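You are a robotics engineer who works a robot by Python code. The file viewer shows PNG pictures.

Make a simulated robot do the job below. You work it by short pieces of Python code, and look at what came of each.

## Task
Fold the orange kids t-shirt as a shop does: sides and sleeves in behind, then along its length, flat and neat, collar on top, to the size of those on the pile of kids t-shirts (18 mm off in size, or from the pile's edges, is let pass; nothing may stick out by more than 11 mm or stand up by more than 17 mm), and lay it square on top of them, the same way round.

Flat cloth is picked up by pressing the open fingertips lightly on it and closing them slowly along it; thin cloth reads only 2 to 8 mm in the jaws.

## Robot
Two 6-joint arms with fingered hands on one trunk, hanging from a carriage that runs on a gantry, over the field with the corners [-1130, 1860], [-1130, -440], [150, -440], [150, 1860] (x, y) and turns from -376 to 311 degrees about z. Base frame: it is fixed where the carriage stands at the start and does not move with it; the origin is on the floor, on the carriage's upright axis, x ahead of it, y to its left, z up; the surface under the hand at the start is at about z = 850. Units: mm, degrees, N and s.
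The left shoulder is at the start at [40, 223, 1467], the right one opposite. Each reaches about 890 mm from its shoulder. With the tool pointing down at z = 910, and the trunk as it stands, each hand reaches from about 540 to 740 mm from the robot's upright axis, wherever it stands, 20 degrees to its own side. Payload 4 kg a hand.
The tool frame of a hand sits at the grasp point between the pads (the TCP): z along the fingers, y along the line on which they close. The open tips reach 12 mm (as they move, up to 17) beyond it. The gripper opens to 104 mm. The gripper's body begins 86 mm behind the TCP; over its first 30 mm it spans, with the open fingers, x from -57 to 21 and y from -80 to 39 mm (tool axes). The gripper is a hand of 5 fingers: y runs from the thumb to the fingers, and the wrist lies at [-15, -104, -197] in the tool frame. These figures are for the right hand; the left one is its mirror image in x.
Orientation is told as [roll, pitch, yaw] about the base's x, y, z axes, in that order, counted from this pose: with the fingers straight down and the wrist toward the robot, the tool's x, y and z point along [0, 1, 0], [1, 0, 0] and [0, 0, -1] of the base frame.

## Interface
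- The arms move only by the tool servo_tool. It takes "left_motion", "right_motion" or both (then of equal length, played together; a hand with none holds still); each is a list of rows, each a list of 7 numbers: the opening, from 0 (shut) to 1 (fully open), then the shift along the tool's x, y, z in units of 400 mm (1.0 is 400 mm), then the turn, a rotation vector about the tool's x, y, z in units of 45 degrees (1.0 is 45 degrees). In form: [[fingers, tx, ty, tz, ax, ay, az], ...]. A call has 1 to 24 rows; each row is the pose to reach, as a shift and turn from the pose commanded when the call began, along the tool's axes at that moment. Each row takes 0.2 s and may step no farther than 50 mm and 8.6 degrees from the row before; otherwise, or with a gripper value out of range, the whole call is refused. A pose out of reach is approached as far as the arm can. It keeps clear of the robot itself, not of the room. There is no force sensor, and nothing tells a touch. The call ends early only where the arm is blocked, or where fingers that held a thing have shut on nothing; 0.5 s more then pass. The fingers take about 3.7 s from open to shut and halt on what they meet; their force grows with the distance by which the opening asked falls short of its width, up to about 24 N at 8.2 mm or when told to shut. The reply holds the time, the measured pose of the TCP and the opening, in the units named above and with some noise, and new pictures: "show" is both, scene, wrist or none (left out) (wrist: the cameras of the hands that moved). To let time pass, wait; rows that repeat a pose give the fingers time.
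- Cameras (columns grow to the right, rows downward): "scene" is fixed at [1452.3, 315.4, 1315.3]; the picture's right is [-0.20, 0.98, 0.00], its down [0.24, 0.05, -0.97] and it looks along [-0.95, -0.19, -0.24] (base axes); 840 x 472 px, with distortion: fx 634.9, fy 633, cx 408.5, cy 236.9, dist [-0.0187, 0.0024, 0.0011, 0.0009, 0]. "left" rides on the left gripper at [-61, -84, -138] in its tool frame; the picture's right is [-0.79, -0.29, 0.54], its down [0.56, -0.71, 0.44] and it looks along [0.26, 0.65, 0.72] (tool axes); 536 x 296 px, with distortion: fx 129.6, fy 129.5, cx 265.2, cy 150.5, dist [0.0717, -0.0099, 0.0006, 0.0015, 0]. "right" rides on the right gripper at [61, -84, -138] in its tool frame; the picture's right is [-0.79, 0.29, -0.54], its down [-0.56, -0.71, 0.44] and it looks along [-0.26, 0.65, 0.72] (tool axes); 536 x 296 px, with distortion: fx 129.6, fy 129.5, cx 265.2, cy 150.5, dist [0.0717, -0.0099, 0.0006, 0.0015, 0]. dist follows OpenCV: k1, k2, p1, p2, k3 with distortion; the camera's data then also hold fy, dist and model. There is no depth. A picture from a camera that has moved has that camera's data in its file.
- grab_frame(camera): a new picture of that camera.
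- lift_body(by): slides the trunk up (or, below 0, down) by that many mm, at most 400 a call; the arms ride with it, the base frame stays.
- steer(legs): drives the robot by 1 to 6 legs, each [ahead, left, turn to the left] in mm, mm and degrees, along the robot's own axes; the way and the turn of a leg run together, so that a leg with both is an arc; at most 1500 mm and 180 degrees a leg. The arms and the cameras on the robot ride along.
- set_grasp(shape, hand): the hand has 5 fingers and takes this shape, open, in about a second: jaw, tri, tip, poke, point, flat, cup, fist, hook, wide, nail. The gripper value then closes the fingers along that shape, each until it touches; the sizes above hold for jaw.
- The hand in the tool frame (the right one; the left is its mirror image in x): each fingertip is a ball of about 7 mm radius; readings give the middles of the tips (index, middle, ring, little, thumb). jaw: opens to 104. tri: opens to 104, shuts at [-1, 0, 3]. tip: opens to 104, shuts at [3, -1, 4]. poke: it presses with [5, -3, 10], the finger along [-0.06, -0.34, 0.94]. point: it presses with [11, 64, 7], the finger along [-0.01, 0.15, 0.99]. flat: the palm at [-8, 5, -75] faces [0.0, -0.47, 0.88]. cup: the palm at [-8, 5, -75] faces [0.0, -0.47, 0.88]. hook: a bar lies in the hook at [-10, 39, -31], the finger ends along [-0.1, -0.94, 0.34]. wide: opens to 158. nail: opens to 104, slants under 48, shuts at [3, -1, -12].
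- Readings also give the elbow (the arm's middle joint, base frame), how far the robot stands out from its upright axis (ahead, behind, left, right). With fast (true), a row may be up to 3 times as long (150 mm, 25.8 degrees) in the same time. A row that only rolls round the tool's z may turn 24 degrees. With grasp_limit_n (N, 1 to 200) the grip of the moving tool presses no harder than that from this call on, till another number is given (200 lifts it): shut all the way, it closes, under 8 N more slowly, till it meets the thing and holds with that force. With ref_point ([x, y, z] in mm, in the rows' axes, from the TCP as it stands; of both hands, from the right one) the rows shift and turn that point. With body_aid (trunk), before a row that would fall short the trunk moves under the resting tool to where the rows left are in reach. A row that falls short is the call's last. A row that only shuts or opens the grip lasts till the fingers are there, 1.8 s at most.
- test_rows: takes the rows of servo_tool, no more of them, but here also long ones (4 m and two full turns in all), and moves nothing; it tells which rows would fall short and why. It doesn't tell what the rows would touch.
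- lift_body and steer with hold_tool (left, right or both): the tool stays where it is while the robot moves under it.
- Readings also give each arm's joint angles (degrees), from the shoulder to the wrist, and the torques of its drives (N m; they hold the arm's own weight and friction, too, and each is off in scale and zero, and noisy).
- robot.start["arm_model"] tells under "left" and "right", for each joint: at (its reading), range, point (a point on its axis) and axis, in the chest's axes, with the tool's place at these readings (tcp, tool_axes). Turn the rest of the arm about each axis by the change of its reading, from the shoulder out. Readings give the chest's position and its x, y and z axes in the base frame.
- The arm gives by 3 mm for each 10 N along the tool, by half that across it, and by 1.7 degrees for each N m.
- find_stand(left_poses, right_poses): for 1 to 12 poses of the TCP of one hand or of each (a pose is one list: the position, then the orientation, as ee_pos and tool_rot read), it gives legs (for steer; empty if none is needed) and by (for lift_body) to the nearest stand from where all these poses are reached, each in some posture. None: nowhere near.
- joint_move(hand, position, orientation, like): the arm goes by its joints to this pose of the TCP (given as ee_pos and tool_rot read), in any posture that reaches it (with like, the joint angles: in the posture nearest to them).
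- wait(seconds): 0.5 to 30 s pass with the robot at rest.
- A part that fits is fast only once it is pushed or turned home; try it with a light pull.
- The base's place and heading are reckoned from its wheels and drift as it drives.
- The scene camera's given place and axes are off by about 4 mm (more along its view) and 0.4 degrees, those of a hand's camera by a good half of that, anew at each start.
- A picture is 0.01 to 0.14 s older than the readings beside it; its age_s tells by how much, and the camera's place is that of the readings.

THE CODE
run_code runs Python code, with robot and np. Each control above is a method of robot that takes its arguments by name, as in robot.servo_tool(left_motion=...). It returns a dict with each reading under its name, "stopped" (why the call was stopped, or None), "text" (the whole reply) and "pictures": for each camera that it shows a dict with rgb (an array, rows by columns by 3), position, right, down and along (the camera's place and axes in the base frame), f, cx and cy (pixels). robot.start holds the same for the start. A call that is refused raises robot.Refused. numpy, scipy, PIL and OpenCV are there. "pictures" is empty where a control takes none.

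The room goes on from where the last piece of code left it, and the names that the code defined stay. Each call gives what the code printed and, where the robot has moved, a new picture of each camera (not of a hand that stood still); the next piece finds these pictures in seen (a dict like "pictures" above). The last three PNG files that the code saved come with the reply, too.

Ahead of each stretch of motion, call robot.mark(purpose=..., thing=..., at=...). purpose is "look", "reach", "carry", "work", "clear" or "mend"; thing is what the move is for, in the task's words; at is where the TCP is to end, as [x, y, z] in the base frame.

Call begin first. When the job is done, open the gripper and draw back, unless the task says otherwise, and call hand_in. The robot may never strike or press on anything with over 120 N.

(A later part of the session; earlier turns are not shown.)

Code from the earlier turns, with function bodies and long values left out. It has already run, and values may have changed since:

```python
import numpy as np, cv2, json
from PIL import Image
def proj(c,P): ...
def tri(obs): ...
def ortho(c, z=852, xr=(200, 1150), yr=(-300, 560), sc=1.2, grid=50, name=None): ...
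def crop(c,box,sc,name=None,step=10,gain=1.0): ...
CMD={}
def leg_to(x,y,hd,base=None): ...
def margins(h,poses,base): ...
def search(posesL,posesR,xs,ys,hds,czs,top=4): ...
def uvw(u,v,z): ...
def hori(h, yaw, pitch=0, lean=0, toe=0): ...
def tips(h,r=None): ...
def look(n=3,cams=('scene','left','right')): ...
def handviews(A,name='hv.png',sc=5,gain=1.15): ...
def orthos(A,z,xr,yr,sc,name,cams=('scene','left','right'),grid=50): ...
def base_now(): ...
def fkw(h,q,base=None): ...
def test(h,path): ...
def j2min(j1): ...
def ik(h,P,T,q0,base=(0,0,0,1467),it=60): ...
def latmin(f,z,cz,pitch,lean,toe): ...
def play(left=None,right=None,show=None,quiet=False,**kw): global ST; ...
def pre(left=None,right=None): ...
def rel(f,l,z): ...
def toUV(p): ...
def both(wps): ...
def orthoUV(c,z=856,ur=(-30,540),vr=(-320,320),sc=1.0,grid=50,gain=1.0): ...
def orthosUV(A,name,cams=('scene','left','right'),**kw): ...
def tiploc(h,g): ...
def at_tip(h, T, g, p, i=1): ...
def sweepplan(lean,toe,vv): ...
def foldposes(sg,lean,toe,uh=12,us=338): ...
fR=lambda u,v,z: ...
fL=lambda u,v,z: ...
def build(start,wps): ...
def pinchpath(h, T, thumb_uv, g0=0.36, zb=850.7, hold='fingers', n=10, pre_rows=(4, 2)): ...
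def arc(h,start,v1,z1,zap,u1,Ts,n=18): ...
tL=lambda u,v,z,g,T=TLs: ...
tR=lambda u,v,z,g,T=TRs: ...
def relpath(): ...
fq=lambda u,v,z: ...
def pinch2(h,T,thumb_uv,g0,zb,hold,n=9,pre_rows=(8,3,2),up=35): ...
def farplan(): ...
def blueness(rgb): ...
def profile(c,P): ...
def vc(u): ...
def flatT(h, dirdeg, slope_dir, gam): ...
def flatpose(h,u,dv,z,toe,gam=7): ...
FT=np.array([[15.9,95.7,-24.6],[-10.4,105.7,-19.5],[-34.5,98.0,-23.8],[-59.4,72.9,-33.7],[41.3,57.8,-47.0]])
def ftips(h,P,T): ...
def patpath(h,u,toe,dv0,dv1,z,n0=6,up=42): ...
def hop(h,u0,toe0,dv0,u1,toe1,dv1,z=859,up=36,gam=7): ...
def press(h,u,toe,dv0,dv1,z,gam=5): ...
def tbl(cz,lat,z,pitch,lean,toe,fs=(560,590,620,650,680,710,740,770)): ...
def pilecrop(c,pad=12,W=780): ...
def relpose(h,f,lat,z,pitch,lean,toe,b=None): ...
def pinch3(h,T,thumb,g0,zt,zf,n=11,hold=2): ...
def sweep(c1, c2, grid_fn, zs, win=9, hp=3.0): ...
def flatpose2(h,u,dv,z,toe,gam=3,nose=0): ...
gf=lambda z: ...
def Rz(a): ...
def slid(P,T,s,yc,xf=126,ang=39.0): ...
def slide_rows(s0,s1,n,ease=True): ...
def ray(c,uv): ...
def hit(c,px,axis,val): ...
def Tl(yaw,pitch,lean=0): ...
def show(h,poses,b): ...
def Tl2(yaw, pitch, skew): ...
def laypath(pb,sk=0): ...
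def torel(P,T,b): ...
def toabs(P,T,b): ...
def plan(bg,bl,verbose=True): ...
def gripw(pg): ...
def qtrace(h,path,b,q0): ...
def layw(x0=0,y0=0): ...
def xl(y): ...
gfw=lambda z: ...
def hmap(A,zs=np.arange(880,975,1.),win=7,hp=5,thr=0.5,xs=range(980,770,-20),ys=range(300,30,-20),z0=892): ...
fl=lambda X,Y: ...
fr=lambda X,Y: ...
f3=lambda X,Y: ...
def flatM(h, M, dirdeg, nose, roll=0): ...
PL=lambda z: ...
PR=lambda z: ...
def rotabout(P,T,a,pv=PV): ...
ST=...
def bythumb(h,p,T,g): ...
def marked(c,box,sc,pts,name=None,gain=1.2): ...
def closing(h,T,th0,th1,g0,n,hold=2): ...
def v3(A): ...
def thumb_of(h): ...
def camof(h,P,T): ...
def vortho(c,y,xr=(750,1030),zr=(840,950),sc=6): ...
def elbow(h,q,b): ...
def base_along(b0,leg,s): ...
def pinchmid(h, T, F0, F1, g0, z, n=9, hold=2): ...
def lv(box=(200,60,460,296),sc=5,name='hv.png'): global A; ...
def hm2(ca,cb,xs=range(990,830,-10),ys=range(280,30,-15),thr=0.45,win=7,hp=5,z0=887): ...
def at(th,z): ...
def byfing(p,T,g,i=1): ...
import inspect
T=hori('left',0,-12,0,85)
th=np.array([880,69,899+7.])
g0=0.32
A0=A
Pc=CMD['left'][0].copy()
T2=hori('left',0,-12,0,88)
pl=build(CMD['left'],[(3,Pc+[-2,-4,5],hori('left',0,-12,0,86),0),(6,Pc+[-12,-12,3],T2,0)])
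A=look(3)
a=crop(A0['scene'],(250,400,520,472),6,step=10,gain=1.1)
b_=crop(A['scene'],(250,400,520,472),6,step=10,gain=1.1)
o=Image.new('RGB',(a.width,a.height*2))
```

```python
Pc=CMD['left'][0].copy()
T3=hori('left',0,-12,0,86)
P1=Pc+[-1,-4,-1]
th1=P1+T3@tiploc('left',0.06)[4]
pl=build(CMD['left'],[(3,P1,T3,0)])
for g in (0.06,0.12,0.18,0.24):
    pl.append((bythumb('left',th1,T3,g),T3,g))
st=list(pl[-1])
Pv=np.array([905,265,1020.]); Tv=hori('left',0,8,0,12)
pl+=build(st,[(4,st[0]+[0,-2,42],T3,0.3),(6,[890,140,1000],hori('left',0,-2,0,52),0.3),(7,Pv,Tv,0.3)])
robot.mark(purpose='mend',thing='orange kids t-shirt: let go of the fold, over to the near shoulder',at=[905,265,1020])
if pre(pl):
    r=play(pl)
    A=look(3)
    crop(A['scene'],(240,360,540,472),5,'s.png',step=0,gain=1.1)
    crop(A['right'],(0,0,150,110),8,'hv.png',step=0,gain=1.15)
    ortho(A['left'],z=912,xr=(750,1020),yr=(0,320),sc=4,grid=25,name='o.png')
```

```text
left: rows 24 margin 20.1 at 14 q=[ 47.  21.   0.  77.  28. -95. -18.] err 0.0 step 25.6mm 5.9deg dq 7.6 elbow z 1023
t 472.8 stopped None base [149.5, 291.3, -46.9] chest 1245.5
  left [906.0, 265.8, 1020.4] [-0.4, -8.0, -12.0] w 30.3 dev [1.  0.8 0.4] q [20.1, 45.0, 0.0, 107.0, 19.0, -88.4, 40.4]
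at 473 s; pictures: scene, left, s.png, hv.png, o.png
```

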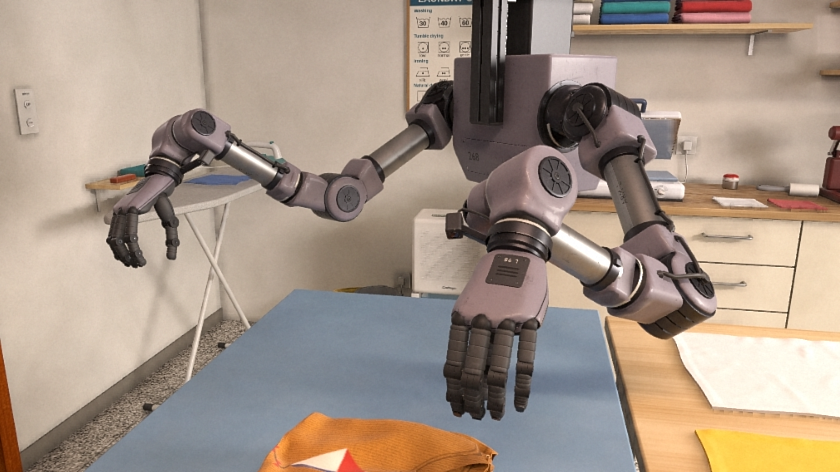

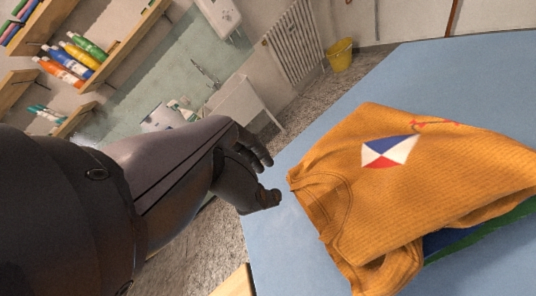

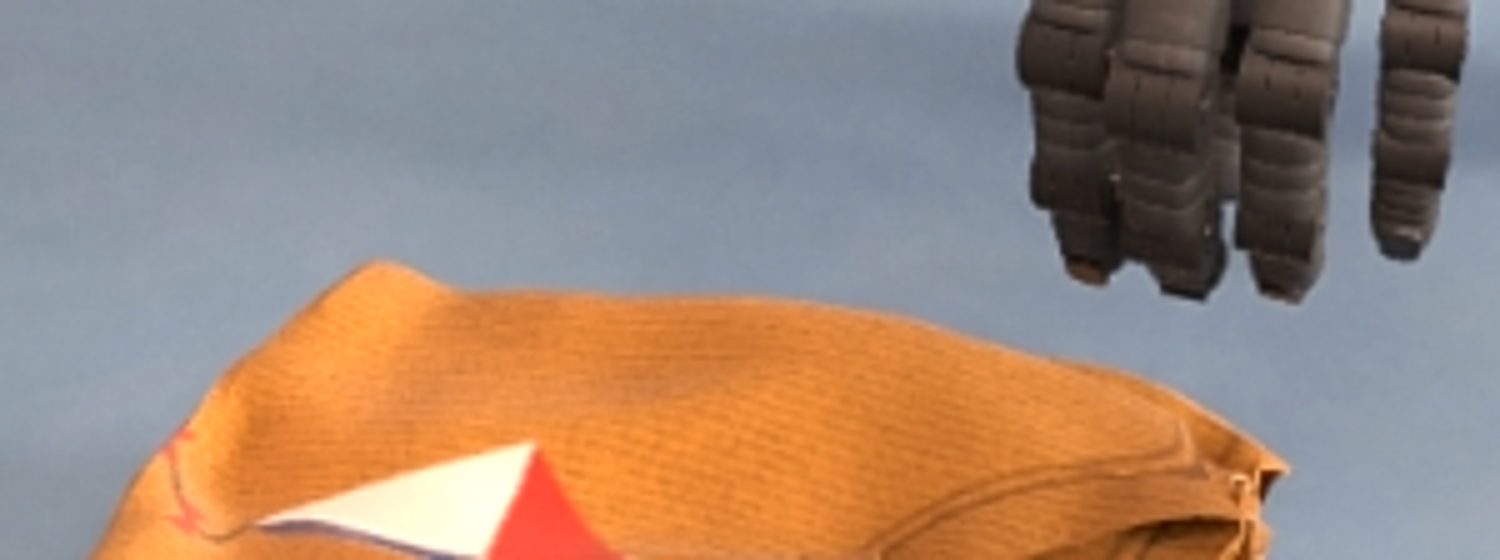

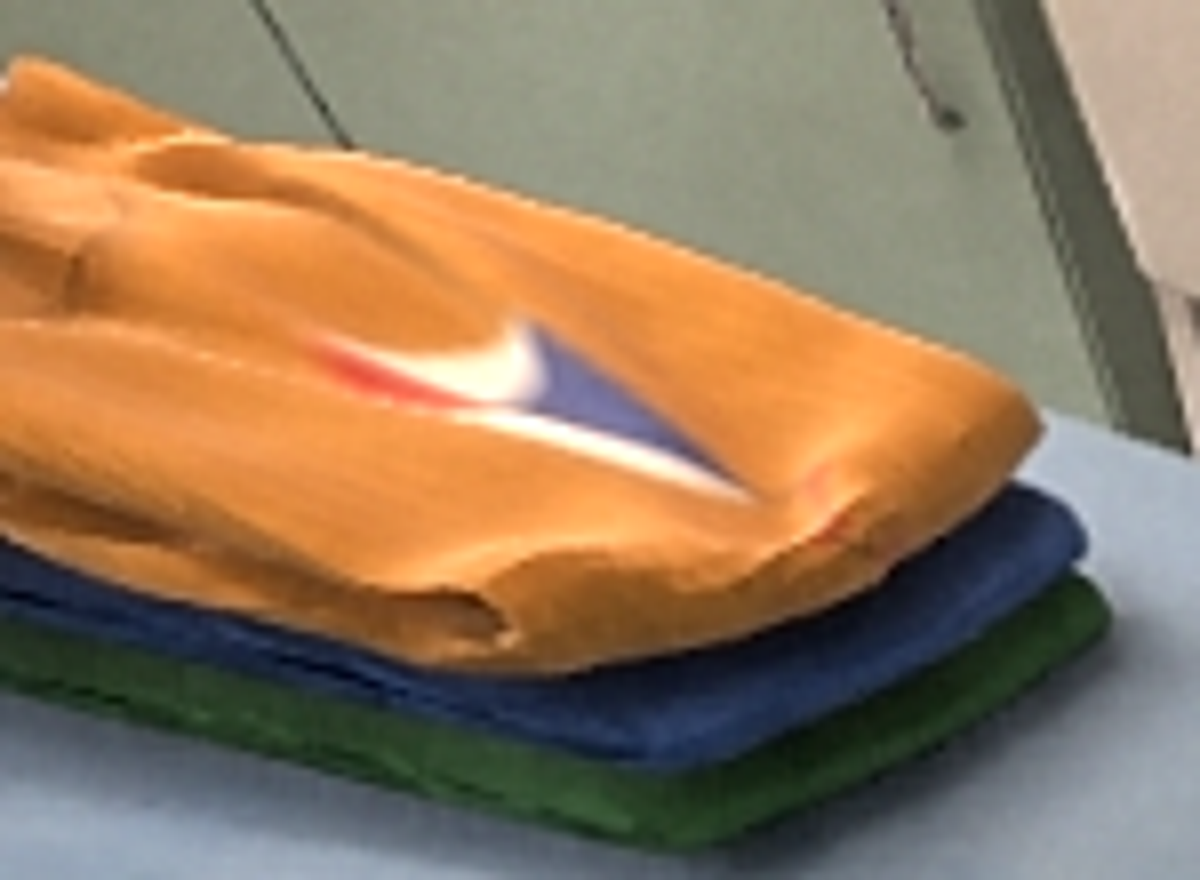

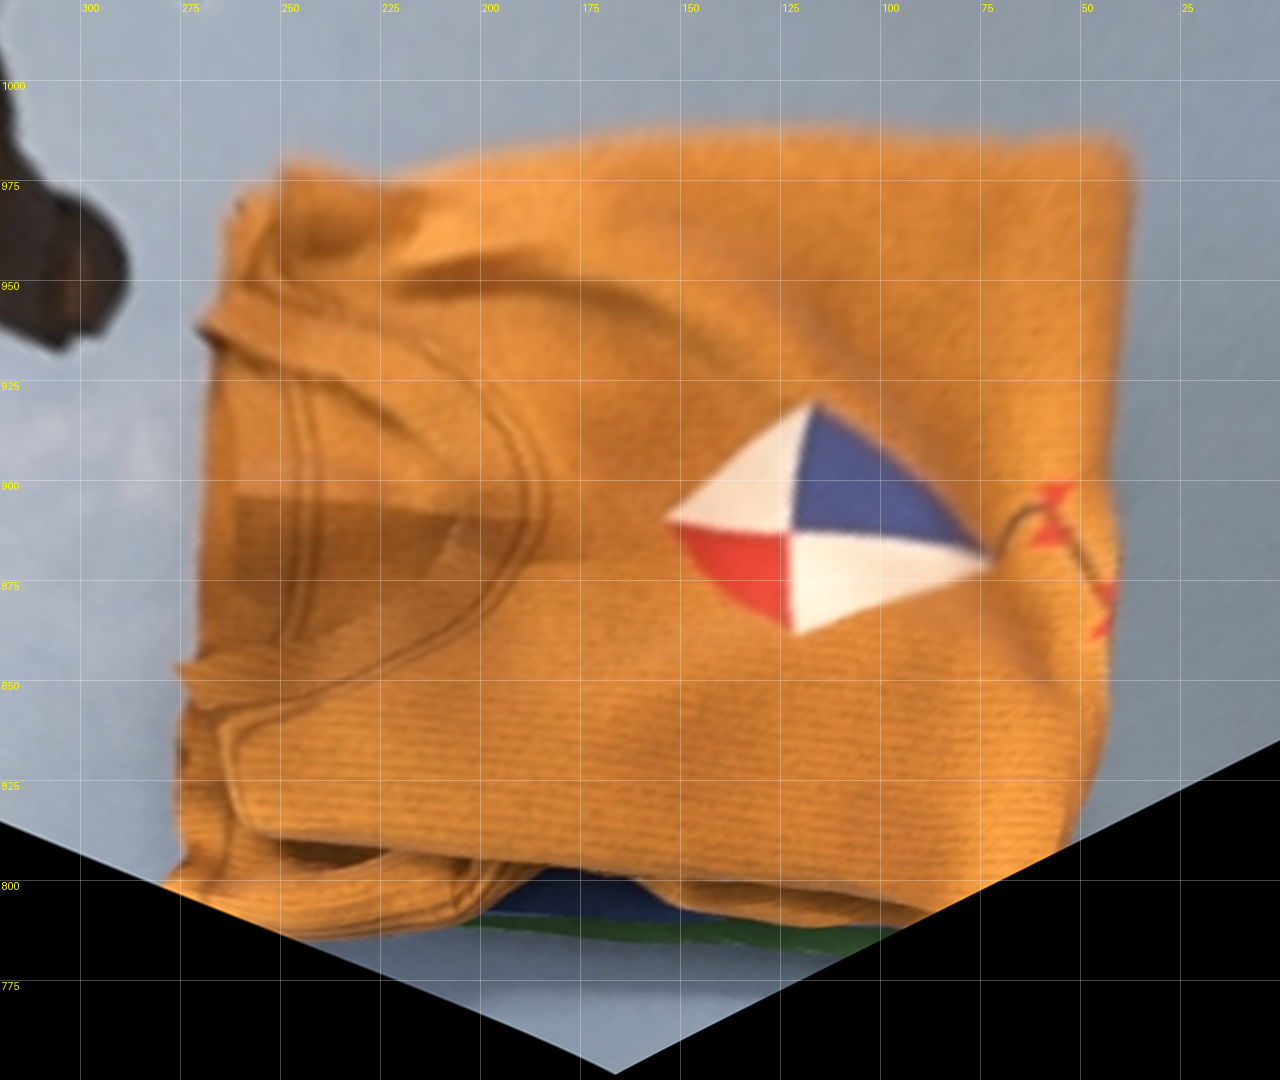

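```python
A=look(5)
crop(A['left'],(300,200,460,296),10,'hv.png',step=10,gain=1.15)
crop(A['scene'],(410,405,520,472),14,'s.png',step=10,gain=1.1)
crop(A['right'],(0,0,120,100),12,'o.png',step=10,gain=1.15)
print(A['right']['position'],A['right']['along'])
for p in [(812,257,915),(790,240,915),(800,275,915),(785,150,900)]:
    print(p,proj(A['right'],np.array(p,float)))
```

```text
[ 467.7 -246.5 1168.8] [ 0.6157 -0.3116 -0.7238]
(812, 257, 915) [-10000. -10000.]
(790, 240, 915) [-10000. -10000.]
(800, 275, 915) [-10000. -10000.]
(785, 150, 900) [-1.07492201 72.18688385]
at 473 s; pictures: hv.png, s.png, o.png
```

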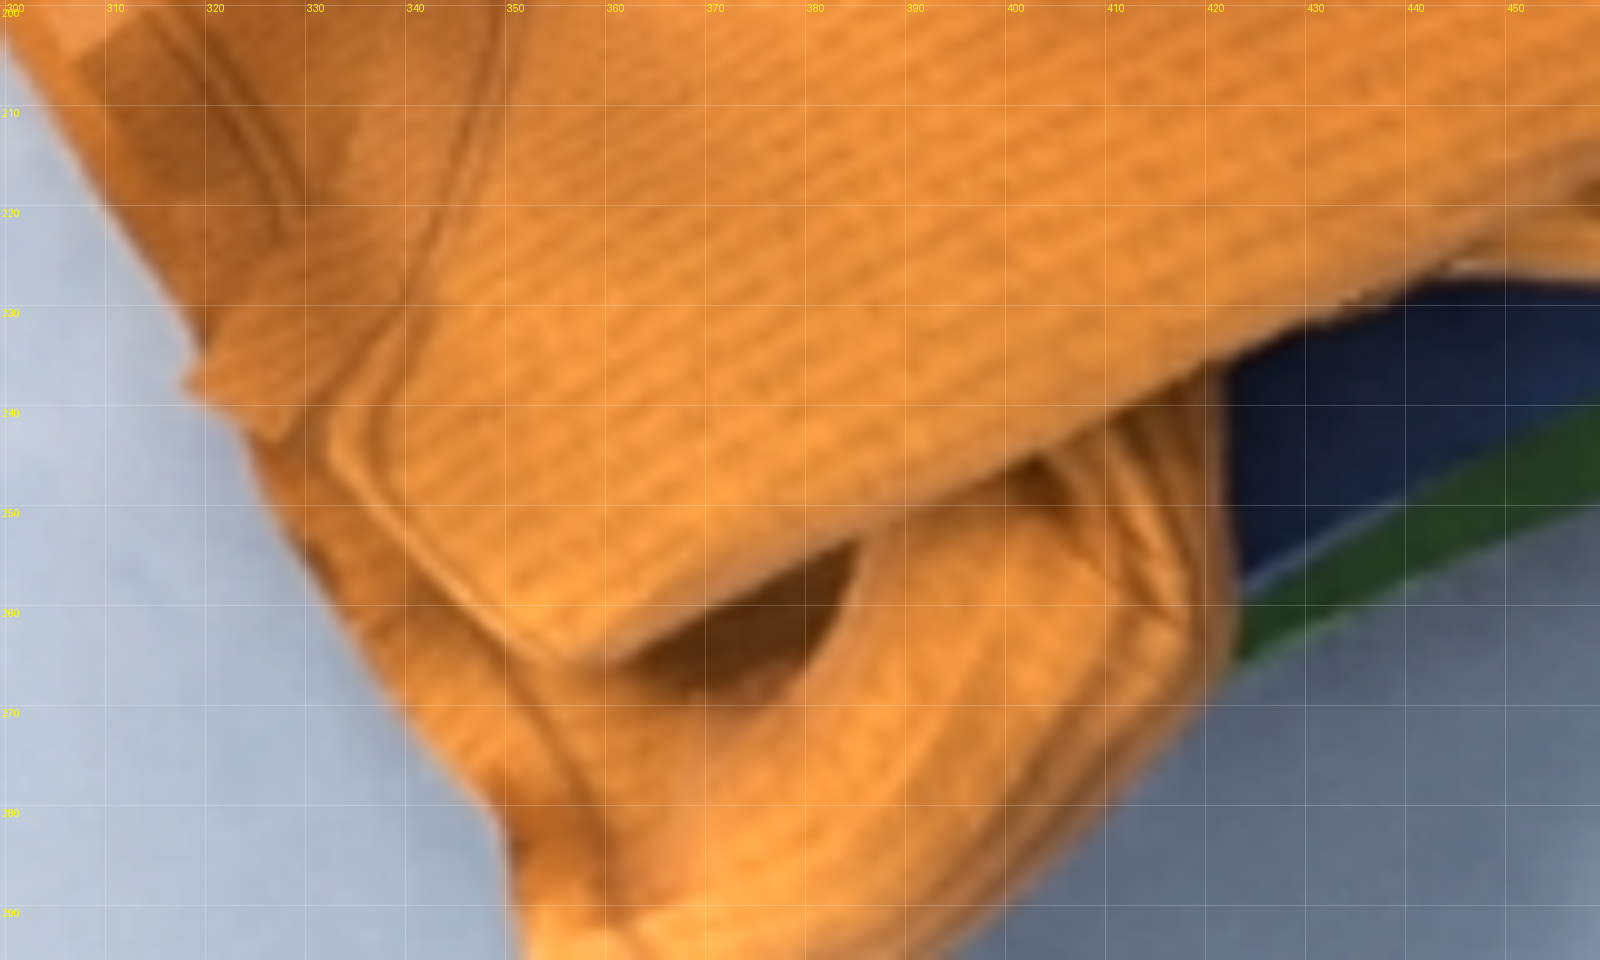

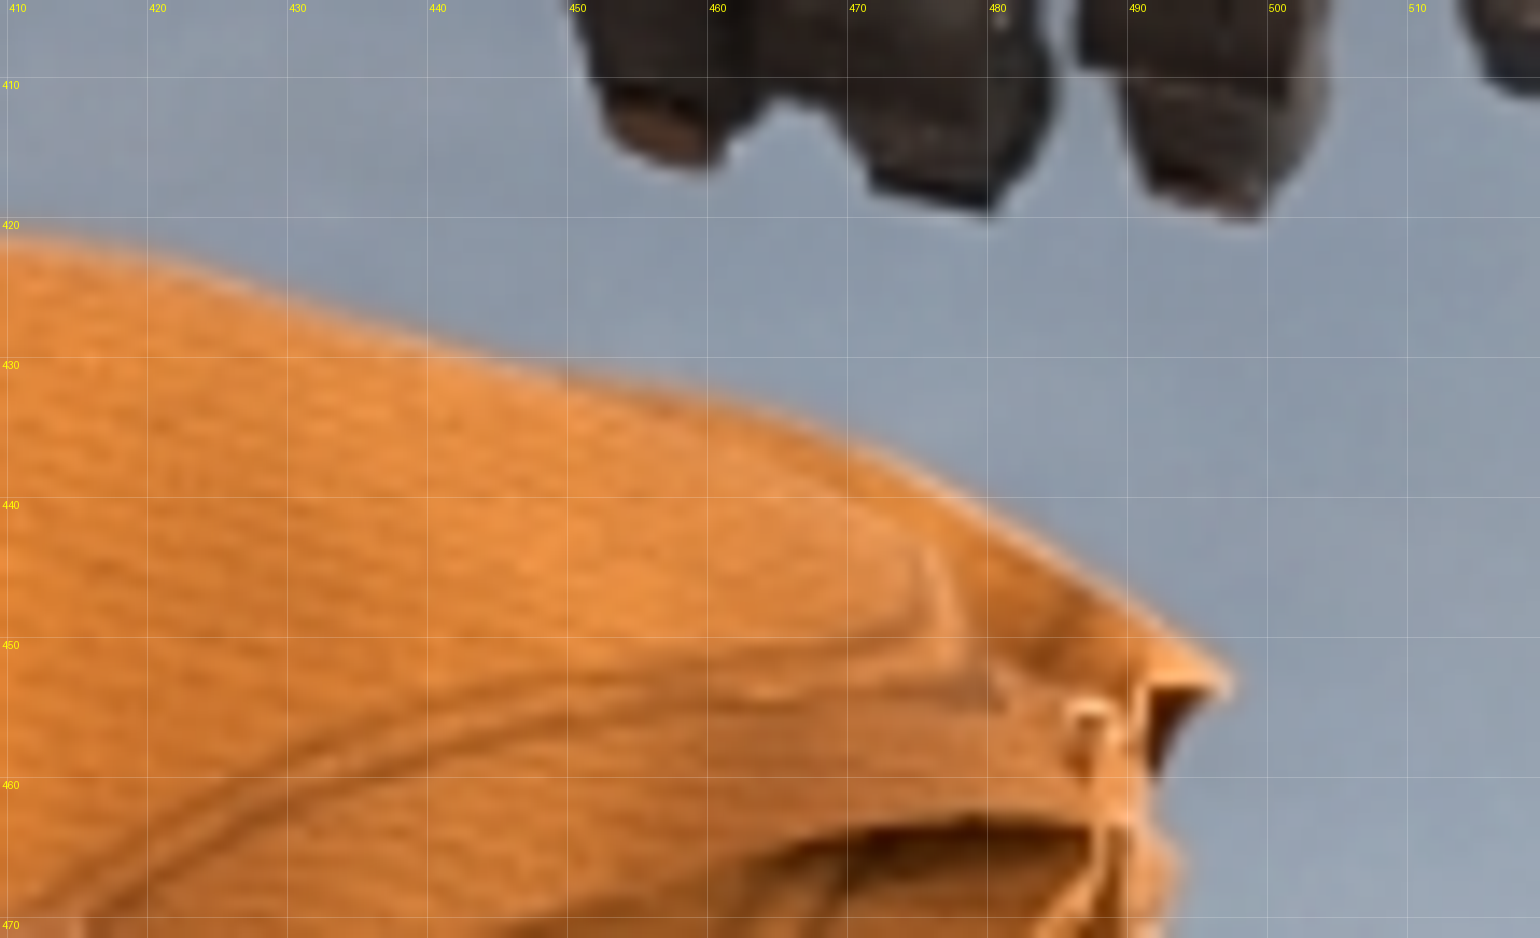

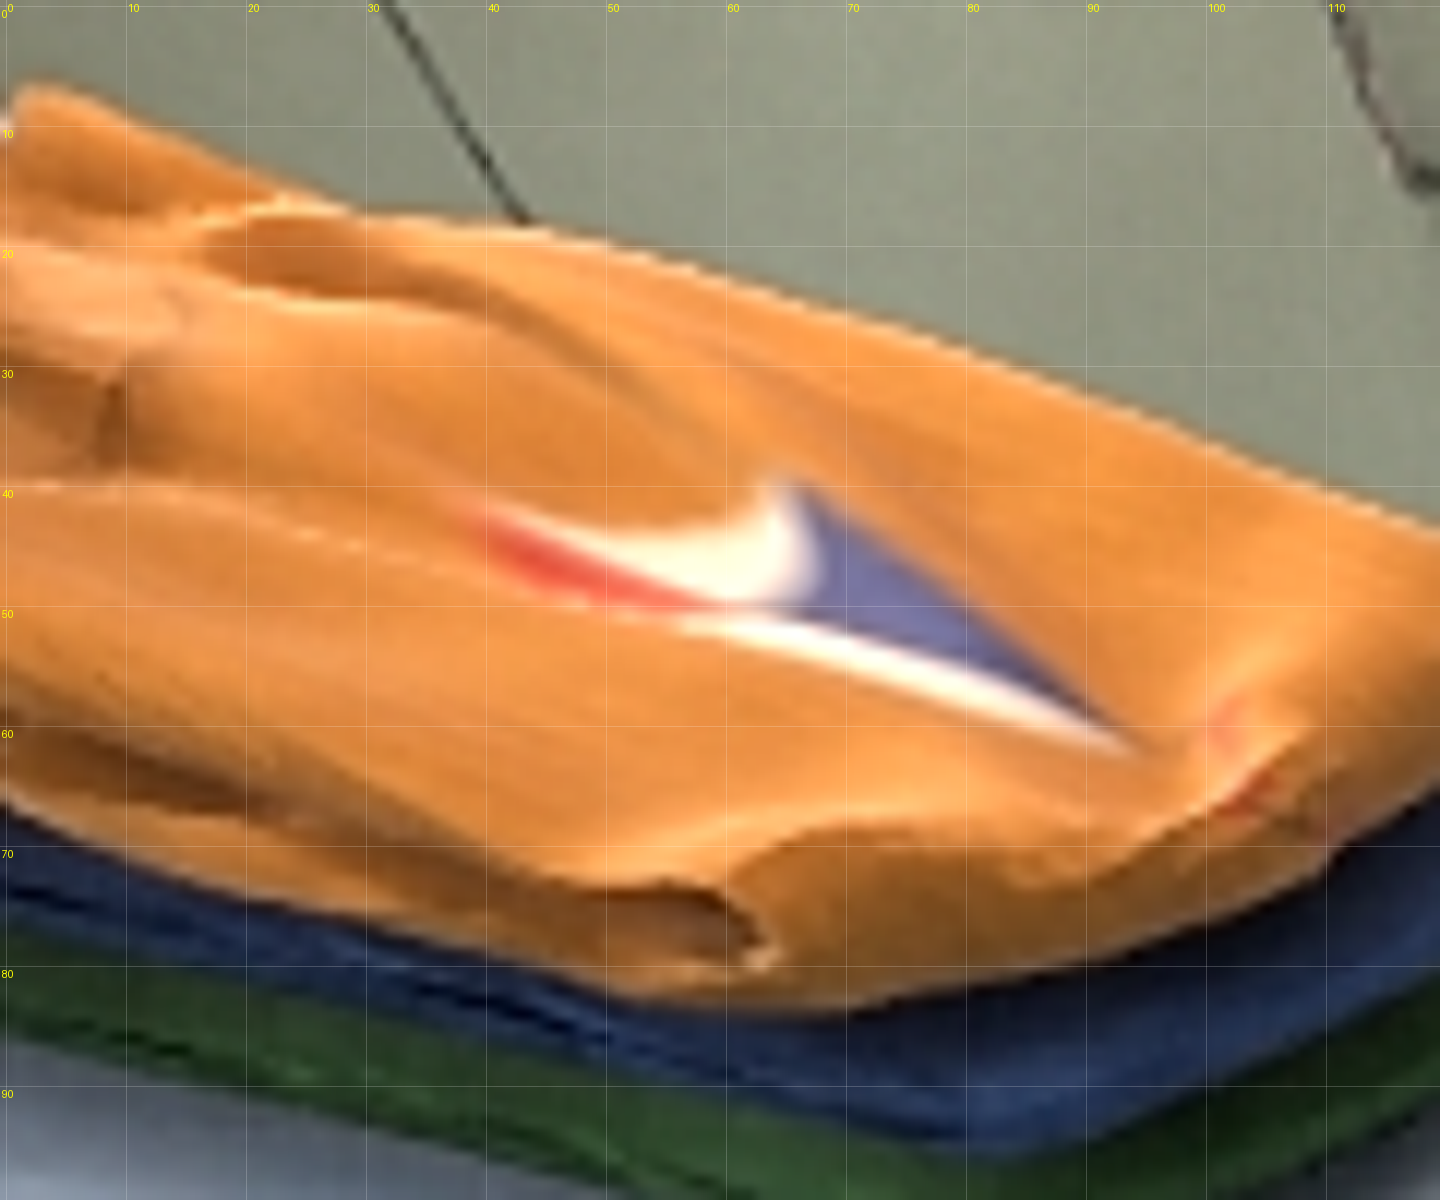

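```python
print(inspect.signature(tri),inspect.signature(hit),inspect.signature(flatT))
print(np.round(FT,1))
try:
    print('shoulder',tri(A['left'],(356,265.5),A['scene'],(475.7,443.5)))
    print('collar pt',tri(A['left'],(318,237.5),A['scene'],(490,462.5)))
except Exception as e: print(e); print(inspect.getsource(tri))
b=base_now(); q0=np.array(ST['left_joint angles'])
for M in [(832,232,900),(800,240,897),(805,160,897),(805,70,897),(880,50,897),(955,55,897),(965,130,897),(955,190,897),(965,245,897),(890,240,897),(880,140,897)]:
    s=''
    for dd in (-15,-30,-45,-60,-75,-90):
        best=None
        for nose in (6,9,12,15,20,25,30):
            P_,T_=flatM('left',M,dd,nose)
            q,e,mg=ik('left',P_,T_,q0,b)
            if e<0.5 and mg>2 and elbow('left',q,b)[2]>925: best=nose;break
        s+=f' {dd}:{best}'
    print(M,s)
```

```text
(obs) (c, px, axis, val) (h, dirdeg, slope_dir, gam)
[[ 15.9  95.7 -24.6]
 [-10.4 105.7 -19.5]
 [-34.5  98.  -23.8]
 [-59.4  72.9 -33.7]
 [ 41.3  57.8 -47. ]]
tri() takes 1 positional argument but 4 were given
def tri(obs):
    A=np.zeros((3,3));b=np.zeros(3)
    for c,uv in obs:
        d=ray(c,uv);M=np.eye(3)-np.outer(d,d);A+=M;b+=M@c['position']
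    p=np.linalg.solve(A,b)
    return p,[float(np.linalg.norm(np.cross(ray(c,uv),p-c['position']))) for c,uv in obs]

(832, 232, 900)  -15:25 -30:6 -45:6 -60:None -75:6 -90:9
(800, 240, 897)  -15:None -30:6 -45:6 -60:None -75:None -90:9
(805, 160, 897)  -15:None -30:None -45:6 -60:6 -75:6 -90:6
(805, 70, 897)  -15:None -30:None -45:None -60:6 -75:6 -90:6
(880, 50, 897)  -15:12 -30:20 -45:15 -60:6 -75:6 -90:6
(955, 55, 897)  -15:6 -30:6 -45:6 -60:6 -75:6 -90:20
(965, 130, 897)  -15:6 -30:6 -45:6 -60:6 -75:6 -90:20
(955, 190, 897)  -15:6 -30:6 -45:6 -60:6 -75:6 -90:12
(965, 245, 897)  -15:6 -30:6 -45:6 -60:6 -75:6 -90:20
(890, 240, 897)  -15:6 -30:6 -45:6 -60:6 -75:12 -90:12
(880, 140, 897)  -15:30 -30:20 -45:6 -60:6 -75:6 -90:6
at 473 s; pictures: none, as the robot has not moved
```

```python
print('shoulder',tri([(A['left'],(356,265.5)),(A['scene'],(475.7,443.5))]))
print('collar pt',tri([(A['left'],(318,237.5)),(A['scene'],(490,462.5))]))
print('seam in',tri([(A['left'],(333,244)),(A['scene'],(478.5,451))]))
for pitch,toe in ((18,10),(18,20),(25,15),(12,10)):
    T=hori('left',0,pitch,0,toe); g=0.45
    for x in (827,812):
        P_=bythumb('left',[x,246,902+7],T,g); q,e,mg=ik('left',P_,T,q0,b)
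        print(pitch,toe,x,np.round(q),round(e,2),round(mg,1),np.round(elbow('left',q,b)))
    print(np.round(P_+tiploc('left',g)@T.T).tolist())
```

```text
shoulder (array([812.09149856, 260.12029714, 913.27585029]), [3.966282704727493, 3.9662827047275377])
collar pt (array([851.9642413 , 278.77221012, 917.06488116]), [4.300803953307965, 4.300803953307899])
seam in (array([836.74948152, 265.72173301, 919.92285701]), [3.6262338277790906, 3.626233827778969])
18 10 827 [  5.  29.   0. 110.  -8. -73.  46.] 0.0 33.7 [495. 486. 948.]
18 10 812 [  3.  28.   0. 113.  -9. -74.  46.] 0.0 31.0 [485. 488. 943.]
[[868.0, 228.0, 927.0], [871.0, 246.0, 927.0], [875.0, 264.0, 931.0], [874.0, 286.0, 943.0], [812.0, 246.0, 909.0]]
18 20 827 [  1.  35.   0. 112.   2. -66.  42.] 0.0 31.9 [505. 521. 965.]
18 20 812 [ -1.  34.   0. 115.   1. -67.  43.] 0.0 29.2 [497. 525. 961.]
[[864.0, 219.0, 927.0], [870.0, 236.0, 927.0], [877.0, 253.0, 931.0], [880.0, 274.0, 943.0], [812.0, 246.0, 909.0]]
25 15 827 [ -1.  31.   0. 112. -11. -62.  48.] 0.0 32.1 [482. 514. 949.]
25 15 812 [ -3.  30.   0. 114. -13. -63.  48.] 0.0 29.5 [472. 517. 945.]
[[864.0, 224.0, 934.0], [868.0, 242.0, 934.0], [873.0, 260.0, 938.0], [873.0, 281.0, 949.0], [812.0, 246.0, 909.0]]
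12 10 827 [  8.  30.   0. 109.  -2. -78.  43.] 0.04 35.1 [510. 478. 954.]
12 10 812 [  6.  29.   0. 112.  -3. -80.  44.] 0.0 32.3 [501. 480. 950.]
[[870.0, 228.0, 921.0], [873.0, 246.0, 921.0], [877.0, 264.0, 925.0], [878.0, 285.0, 937.0], [812.0, 246.0, 909.0]]
at 473 s; pictures: none, as the robot has not moved
```

```python
T=hori('left',0,22,0,14); g=0.4
Pa=bythumb('left',[827,246,902+7],T,g); Pb=bythumb('left',[813,247,902+7],T,g)
robot.mark(purpose='mend',thing='orange kids t-shirt: smooth the near shoulder out to the edge',at=[float(v) for v in Pb])
pl=build(CMD['left'],[(6,Pa+[3,1,32],T,g),(5,Pa,T,g)])
pl+=build(list(pl[-1]),[(6,Pb,T,g)])
if pre(pl):
    A0=A
    r=play(pl)
    print(np.round(tips('left'),1))
    A=look(3); crop(A['left'],(200,120,420,296),7,'hv.png',step=0,gain=1.2); crop(A['scene'],(300,370,540,472),6,'s.png',step=0,gain=1.1)
    ortho(A['left'],z=912,xr=(750,1020),yr=(0,320),sc=4,grid=25,name='o.png')
```

```text
left: rows 17 margin 28.7 at 4 q=[  5.  35.   0. 115.  -2. -75.  45.] err 0.0 step 17.5mm 2.4deg dq 4.8 elbow z 946
t 476.5 stopped None base [149.5, 291.3, -46.9] chest 1245.5
  left [837.8, 241.5, 922.8] [-0.1, -22.0, -13.8] w 41.1 dev [0.4 0.6 0.4] q [-1.3, 29.9, 0.0, 114.5, -9.9, -67.2, 47.3]
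[[862.4 227.4 929.6]
 [867.1 244.8 929.5]
 [869.5 262.4 933.1]
 [870.5 284.1 944.7]
 [813.5 247.  910.3]]
at 477 s; pictures: scene, left, hv.png, s.png, o.png
```

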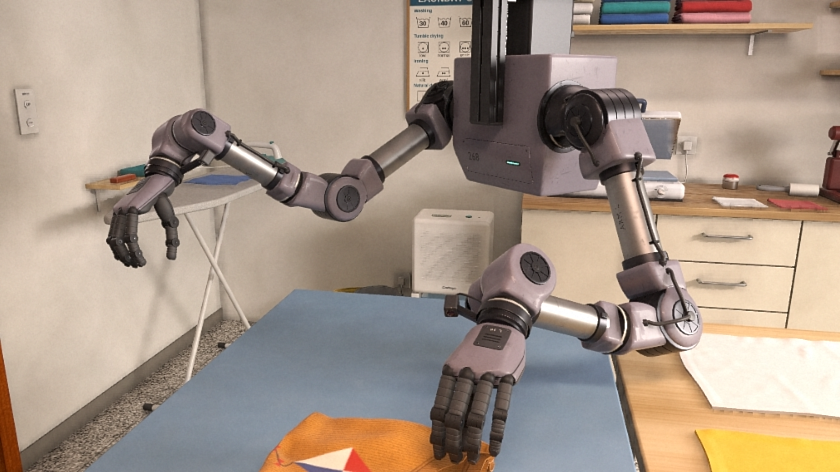

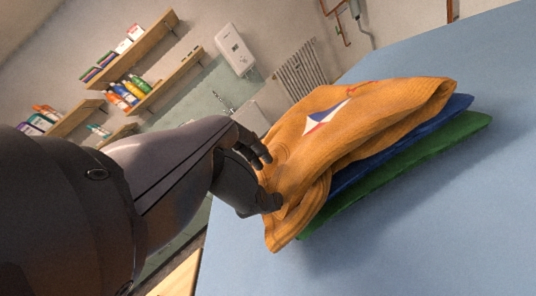

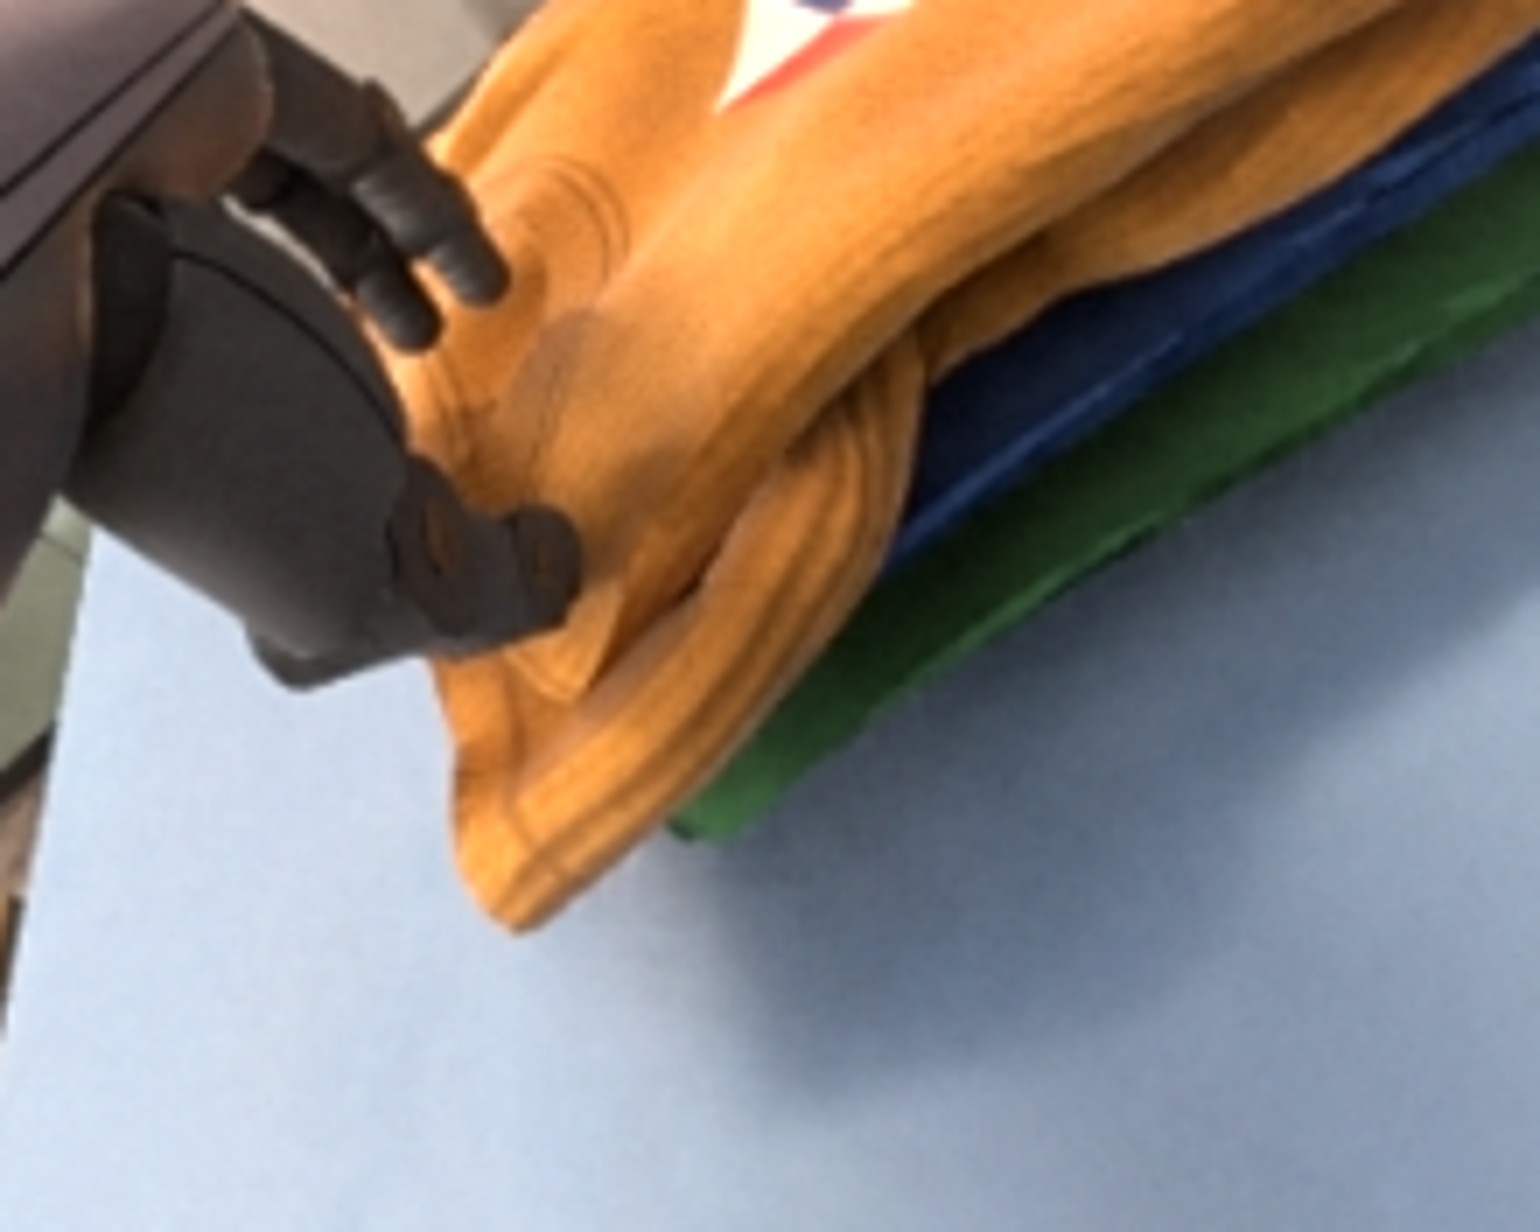

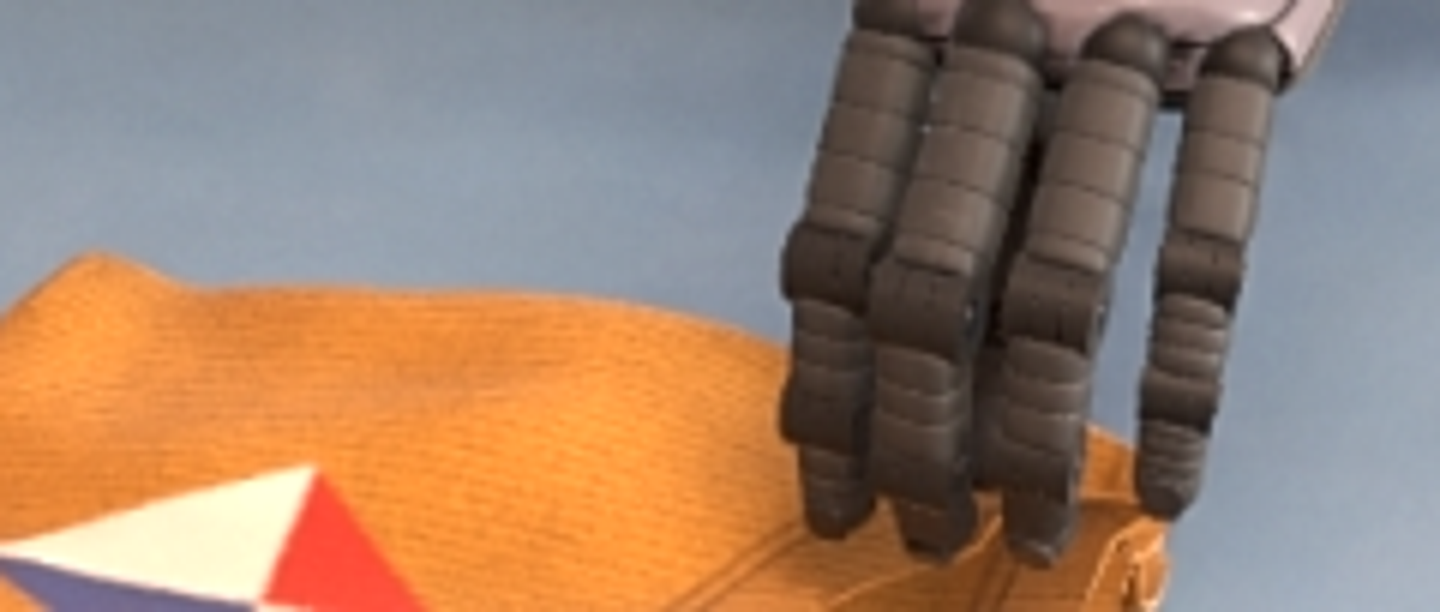

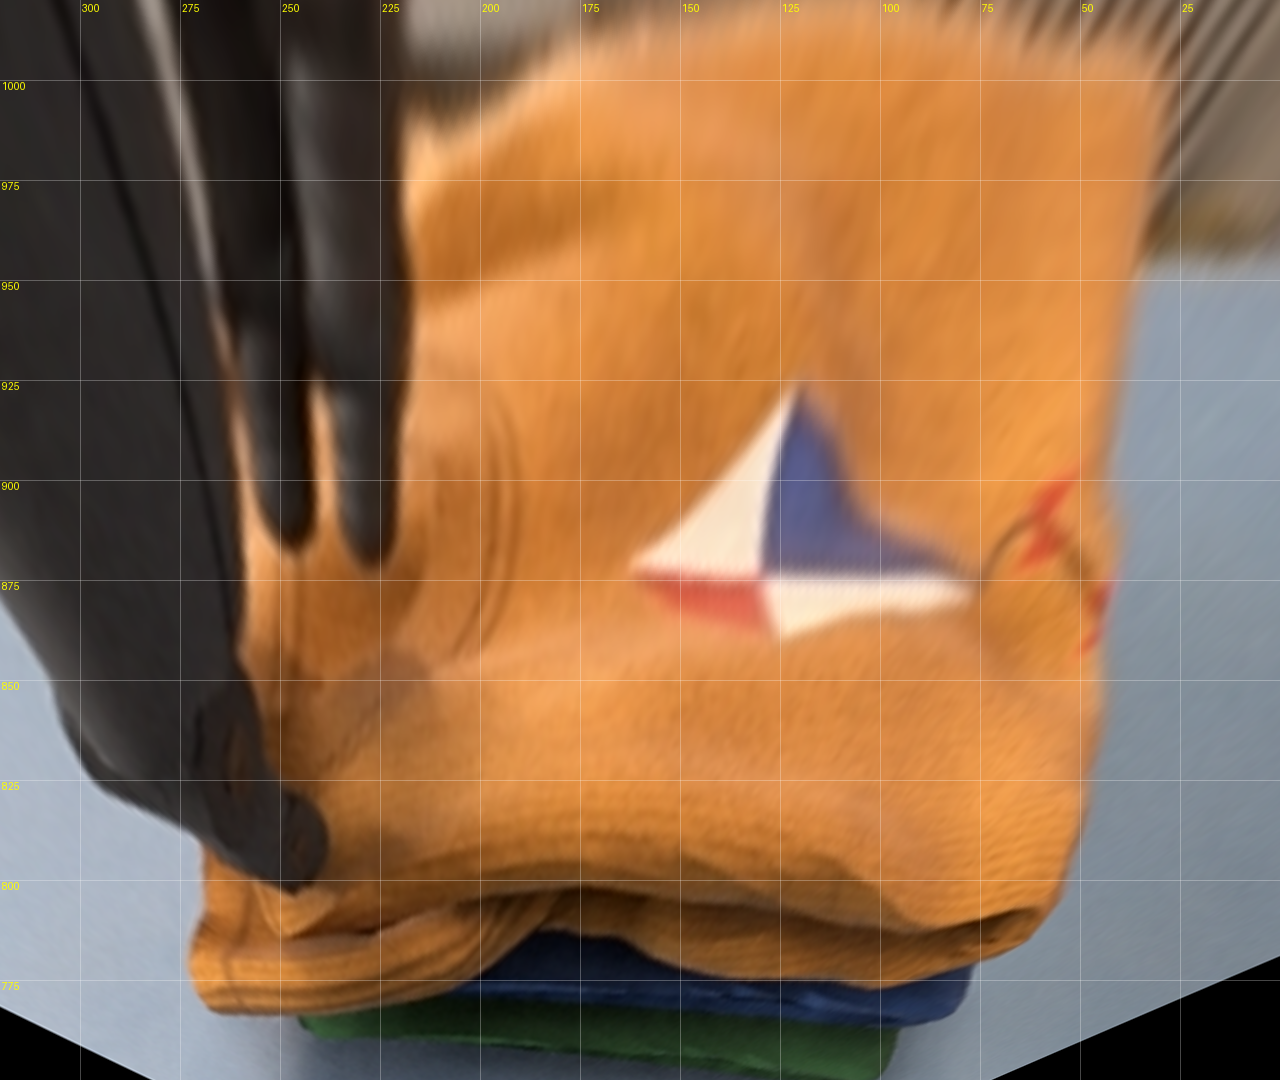

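```python
c=A['left']; print(c['position'])
def px(X,Y,box=(200,120),sc=7): return (box[0]+X/sc-.5,box[1]+Y/sc-.5)
for nm,(X,Y) in dict(sh=(572,698),hemc=(520,932),lipmid=(800,660),lip2=(895,540),greenc=(690,838),blue=(900,565)).items():
    print(nm,[np.round(hit(c,px(X,Y),2,z)[:2]).tolist() for z in (868,887,895,900,905,910)])
a=crop(A0['scene'],(440,420,520,472),10,step=10,gain=1.2); b_=crop(A['scene'],(440,420,520,472),10,step=10,gain=1.2)
o=Image.new('RGB',(a.width*2,a.height)); o.paste(a,(0,0)); o.paste(b_,(a.width,0)); o.save('s.png')
crop(A['left'],(250,60,500,270),6,'hv.png',step=0,gain=1.2);
```

```text
[ 698.3  212.9 1018.6]
sh [[822.0, 265.0], [807.0, 258.0], [800.0, 256.0], [796.0, 254.0], [792.0, 252.0], [788.0, 250.0]]
hemc [[796.0, 289.0], [784.0, 280.0], [778.0, 276.0], [775.0, 273.0], [772.0, 271.0], [769.0, 268.0]]
lipmid [[800.0, 225.0], [787.0, 224.0], [782.0, 223.0], [778.0, 223.0], [775.0, 222.0], [771.0, 222.0]]
lip2 [[805.0, 200.0], [792.0, 201.0], [786.0, 202.0], [783.0, 203.0], [779.0, 203.0], [775.0, 203.0]]
greenc [[790.0, 256.0], [778.0, 251.0], [773.0, 249.0], [770.0, 247.0], [767.0, 246.0], [764.0, 244.0]]
blue [[801.0, 202.0], [788.0, 204.0], [783.0, 204.0], [780.0, 205.0], [776.0, 205.0], [773.0, 205.0]]
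at 477 s; pictures: s.png, hv.png
```

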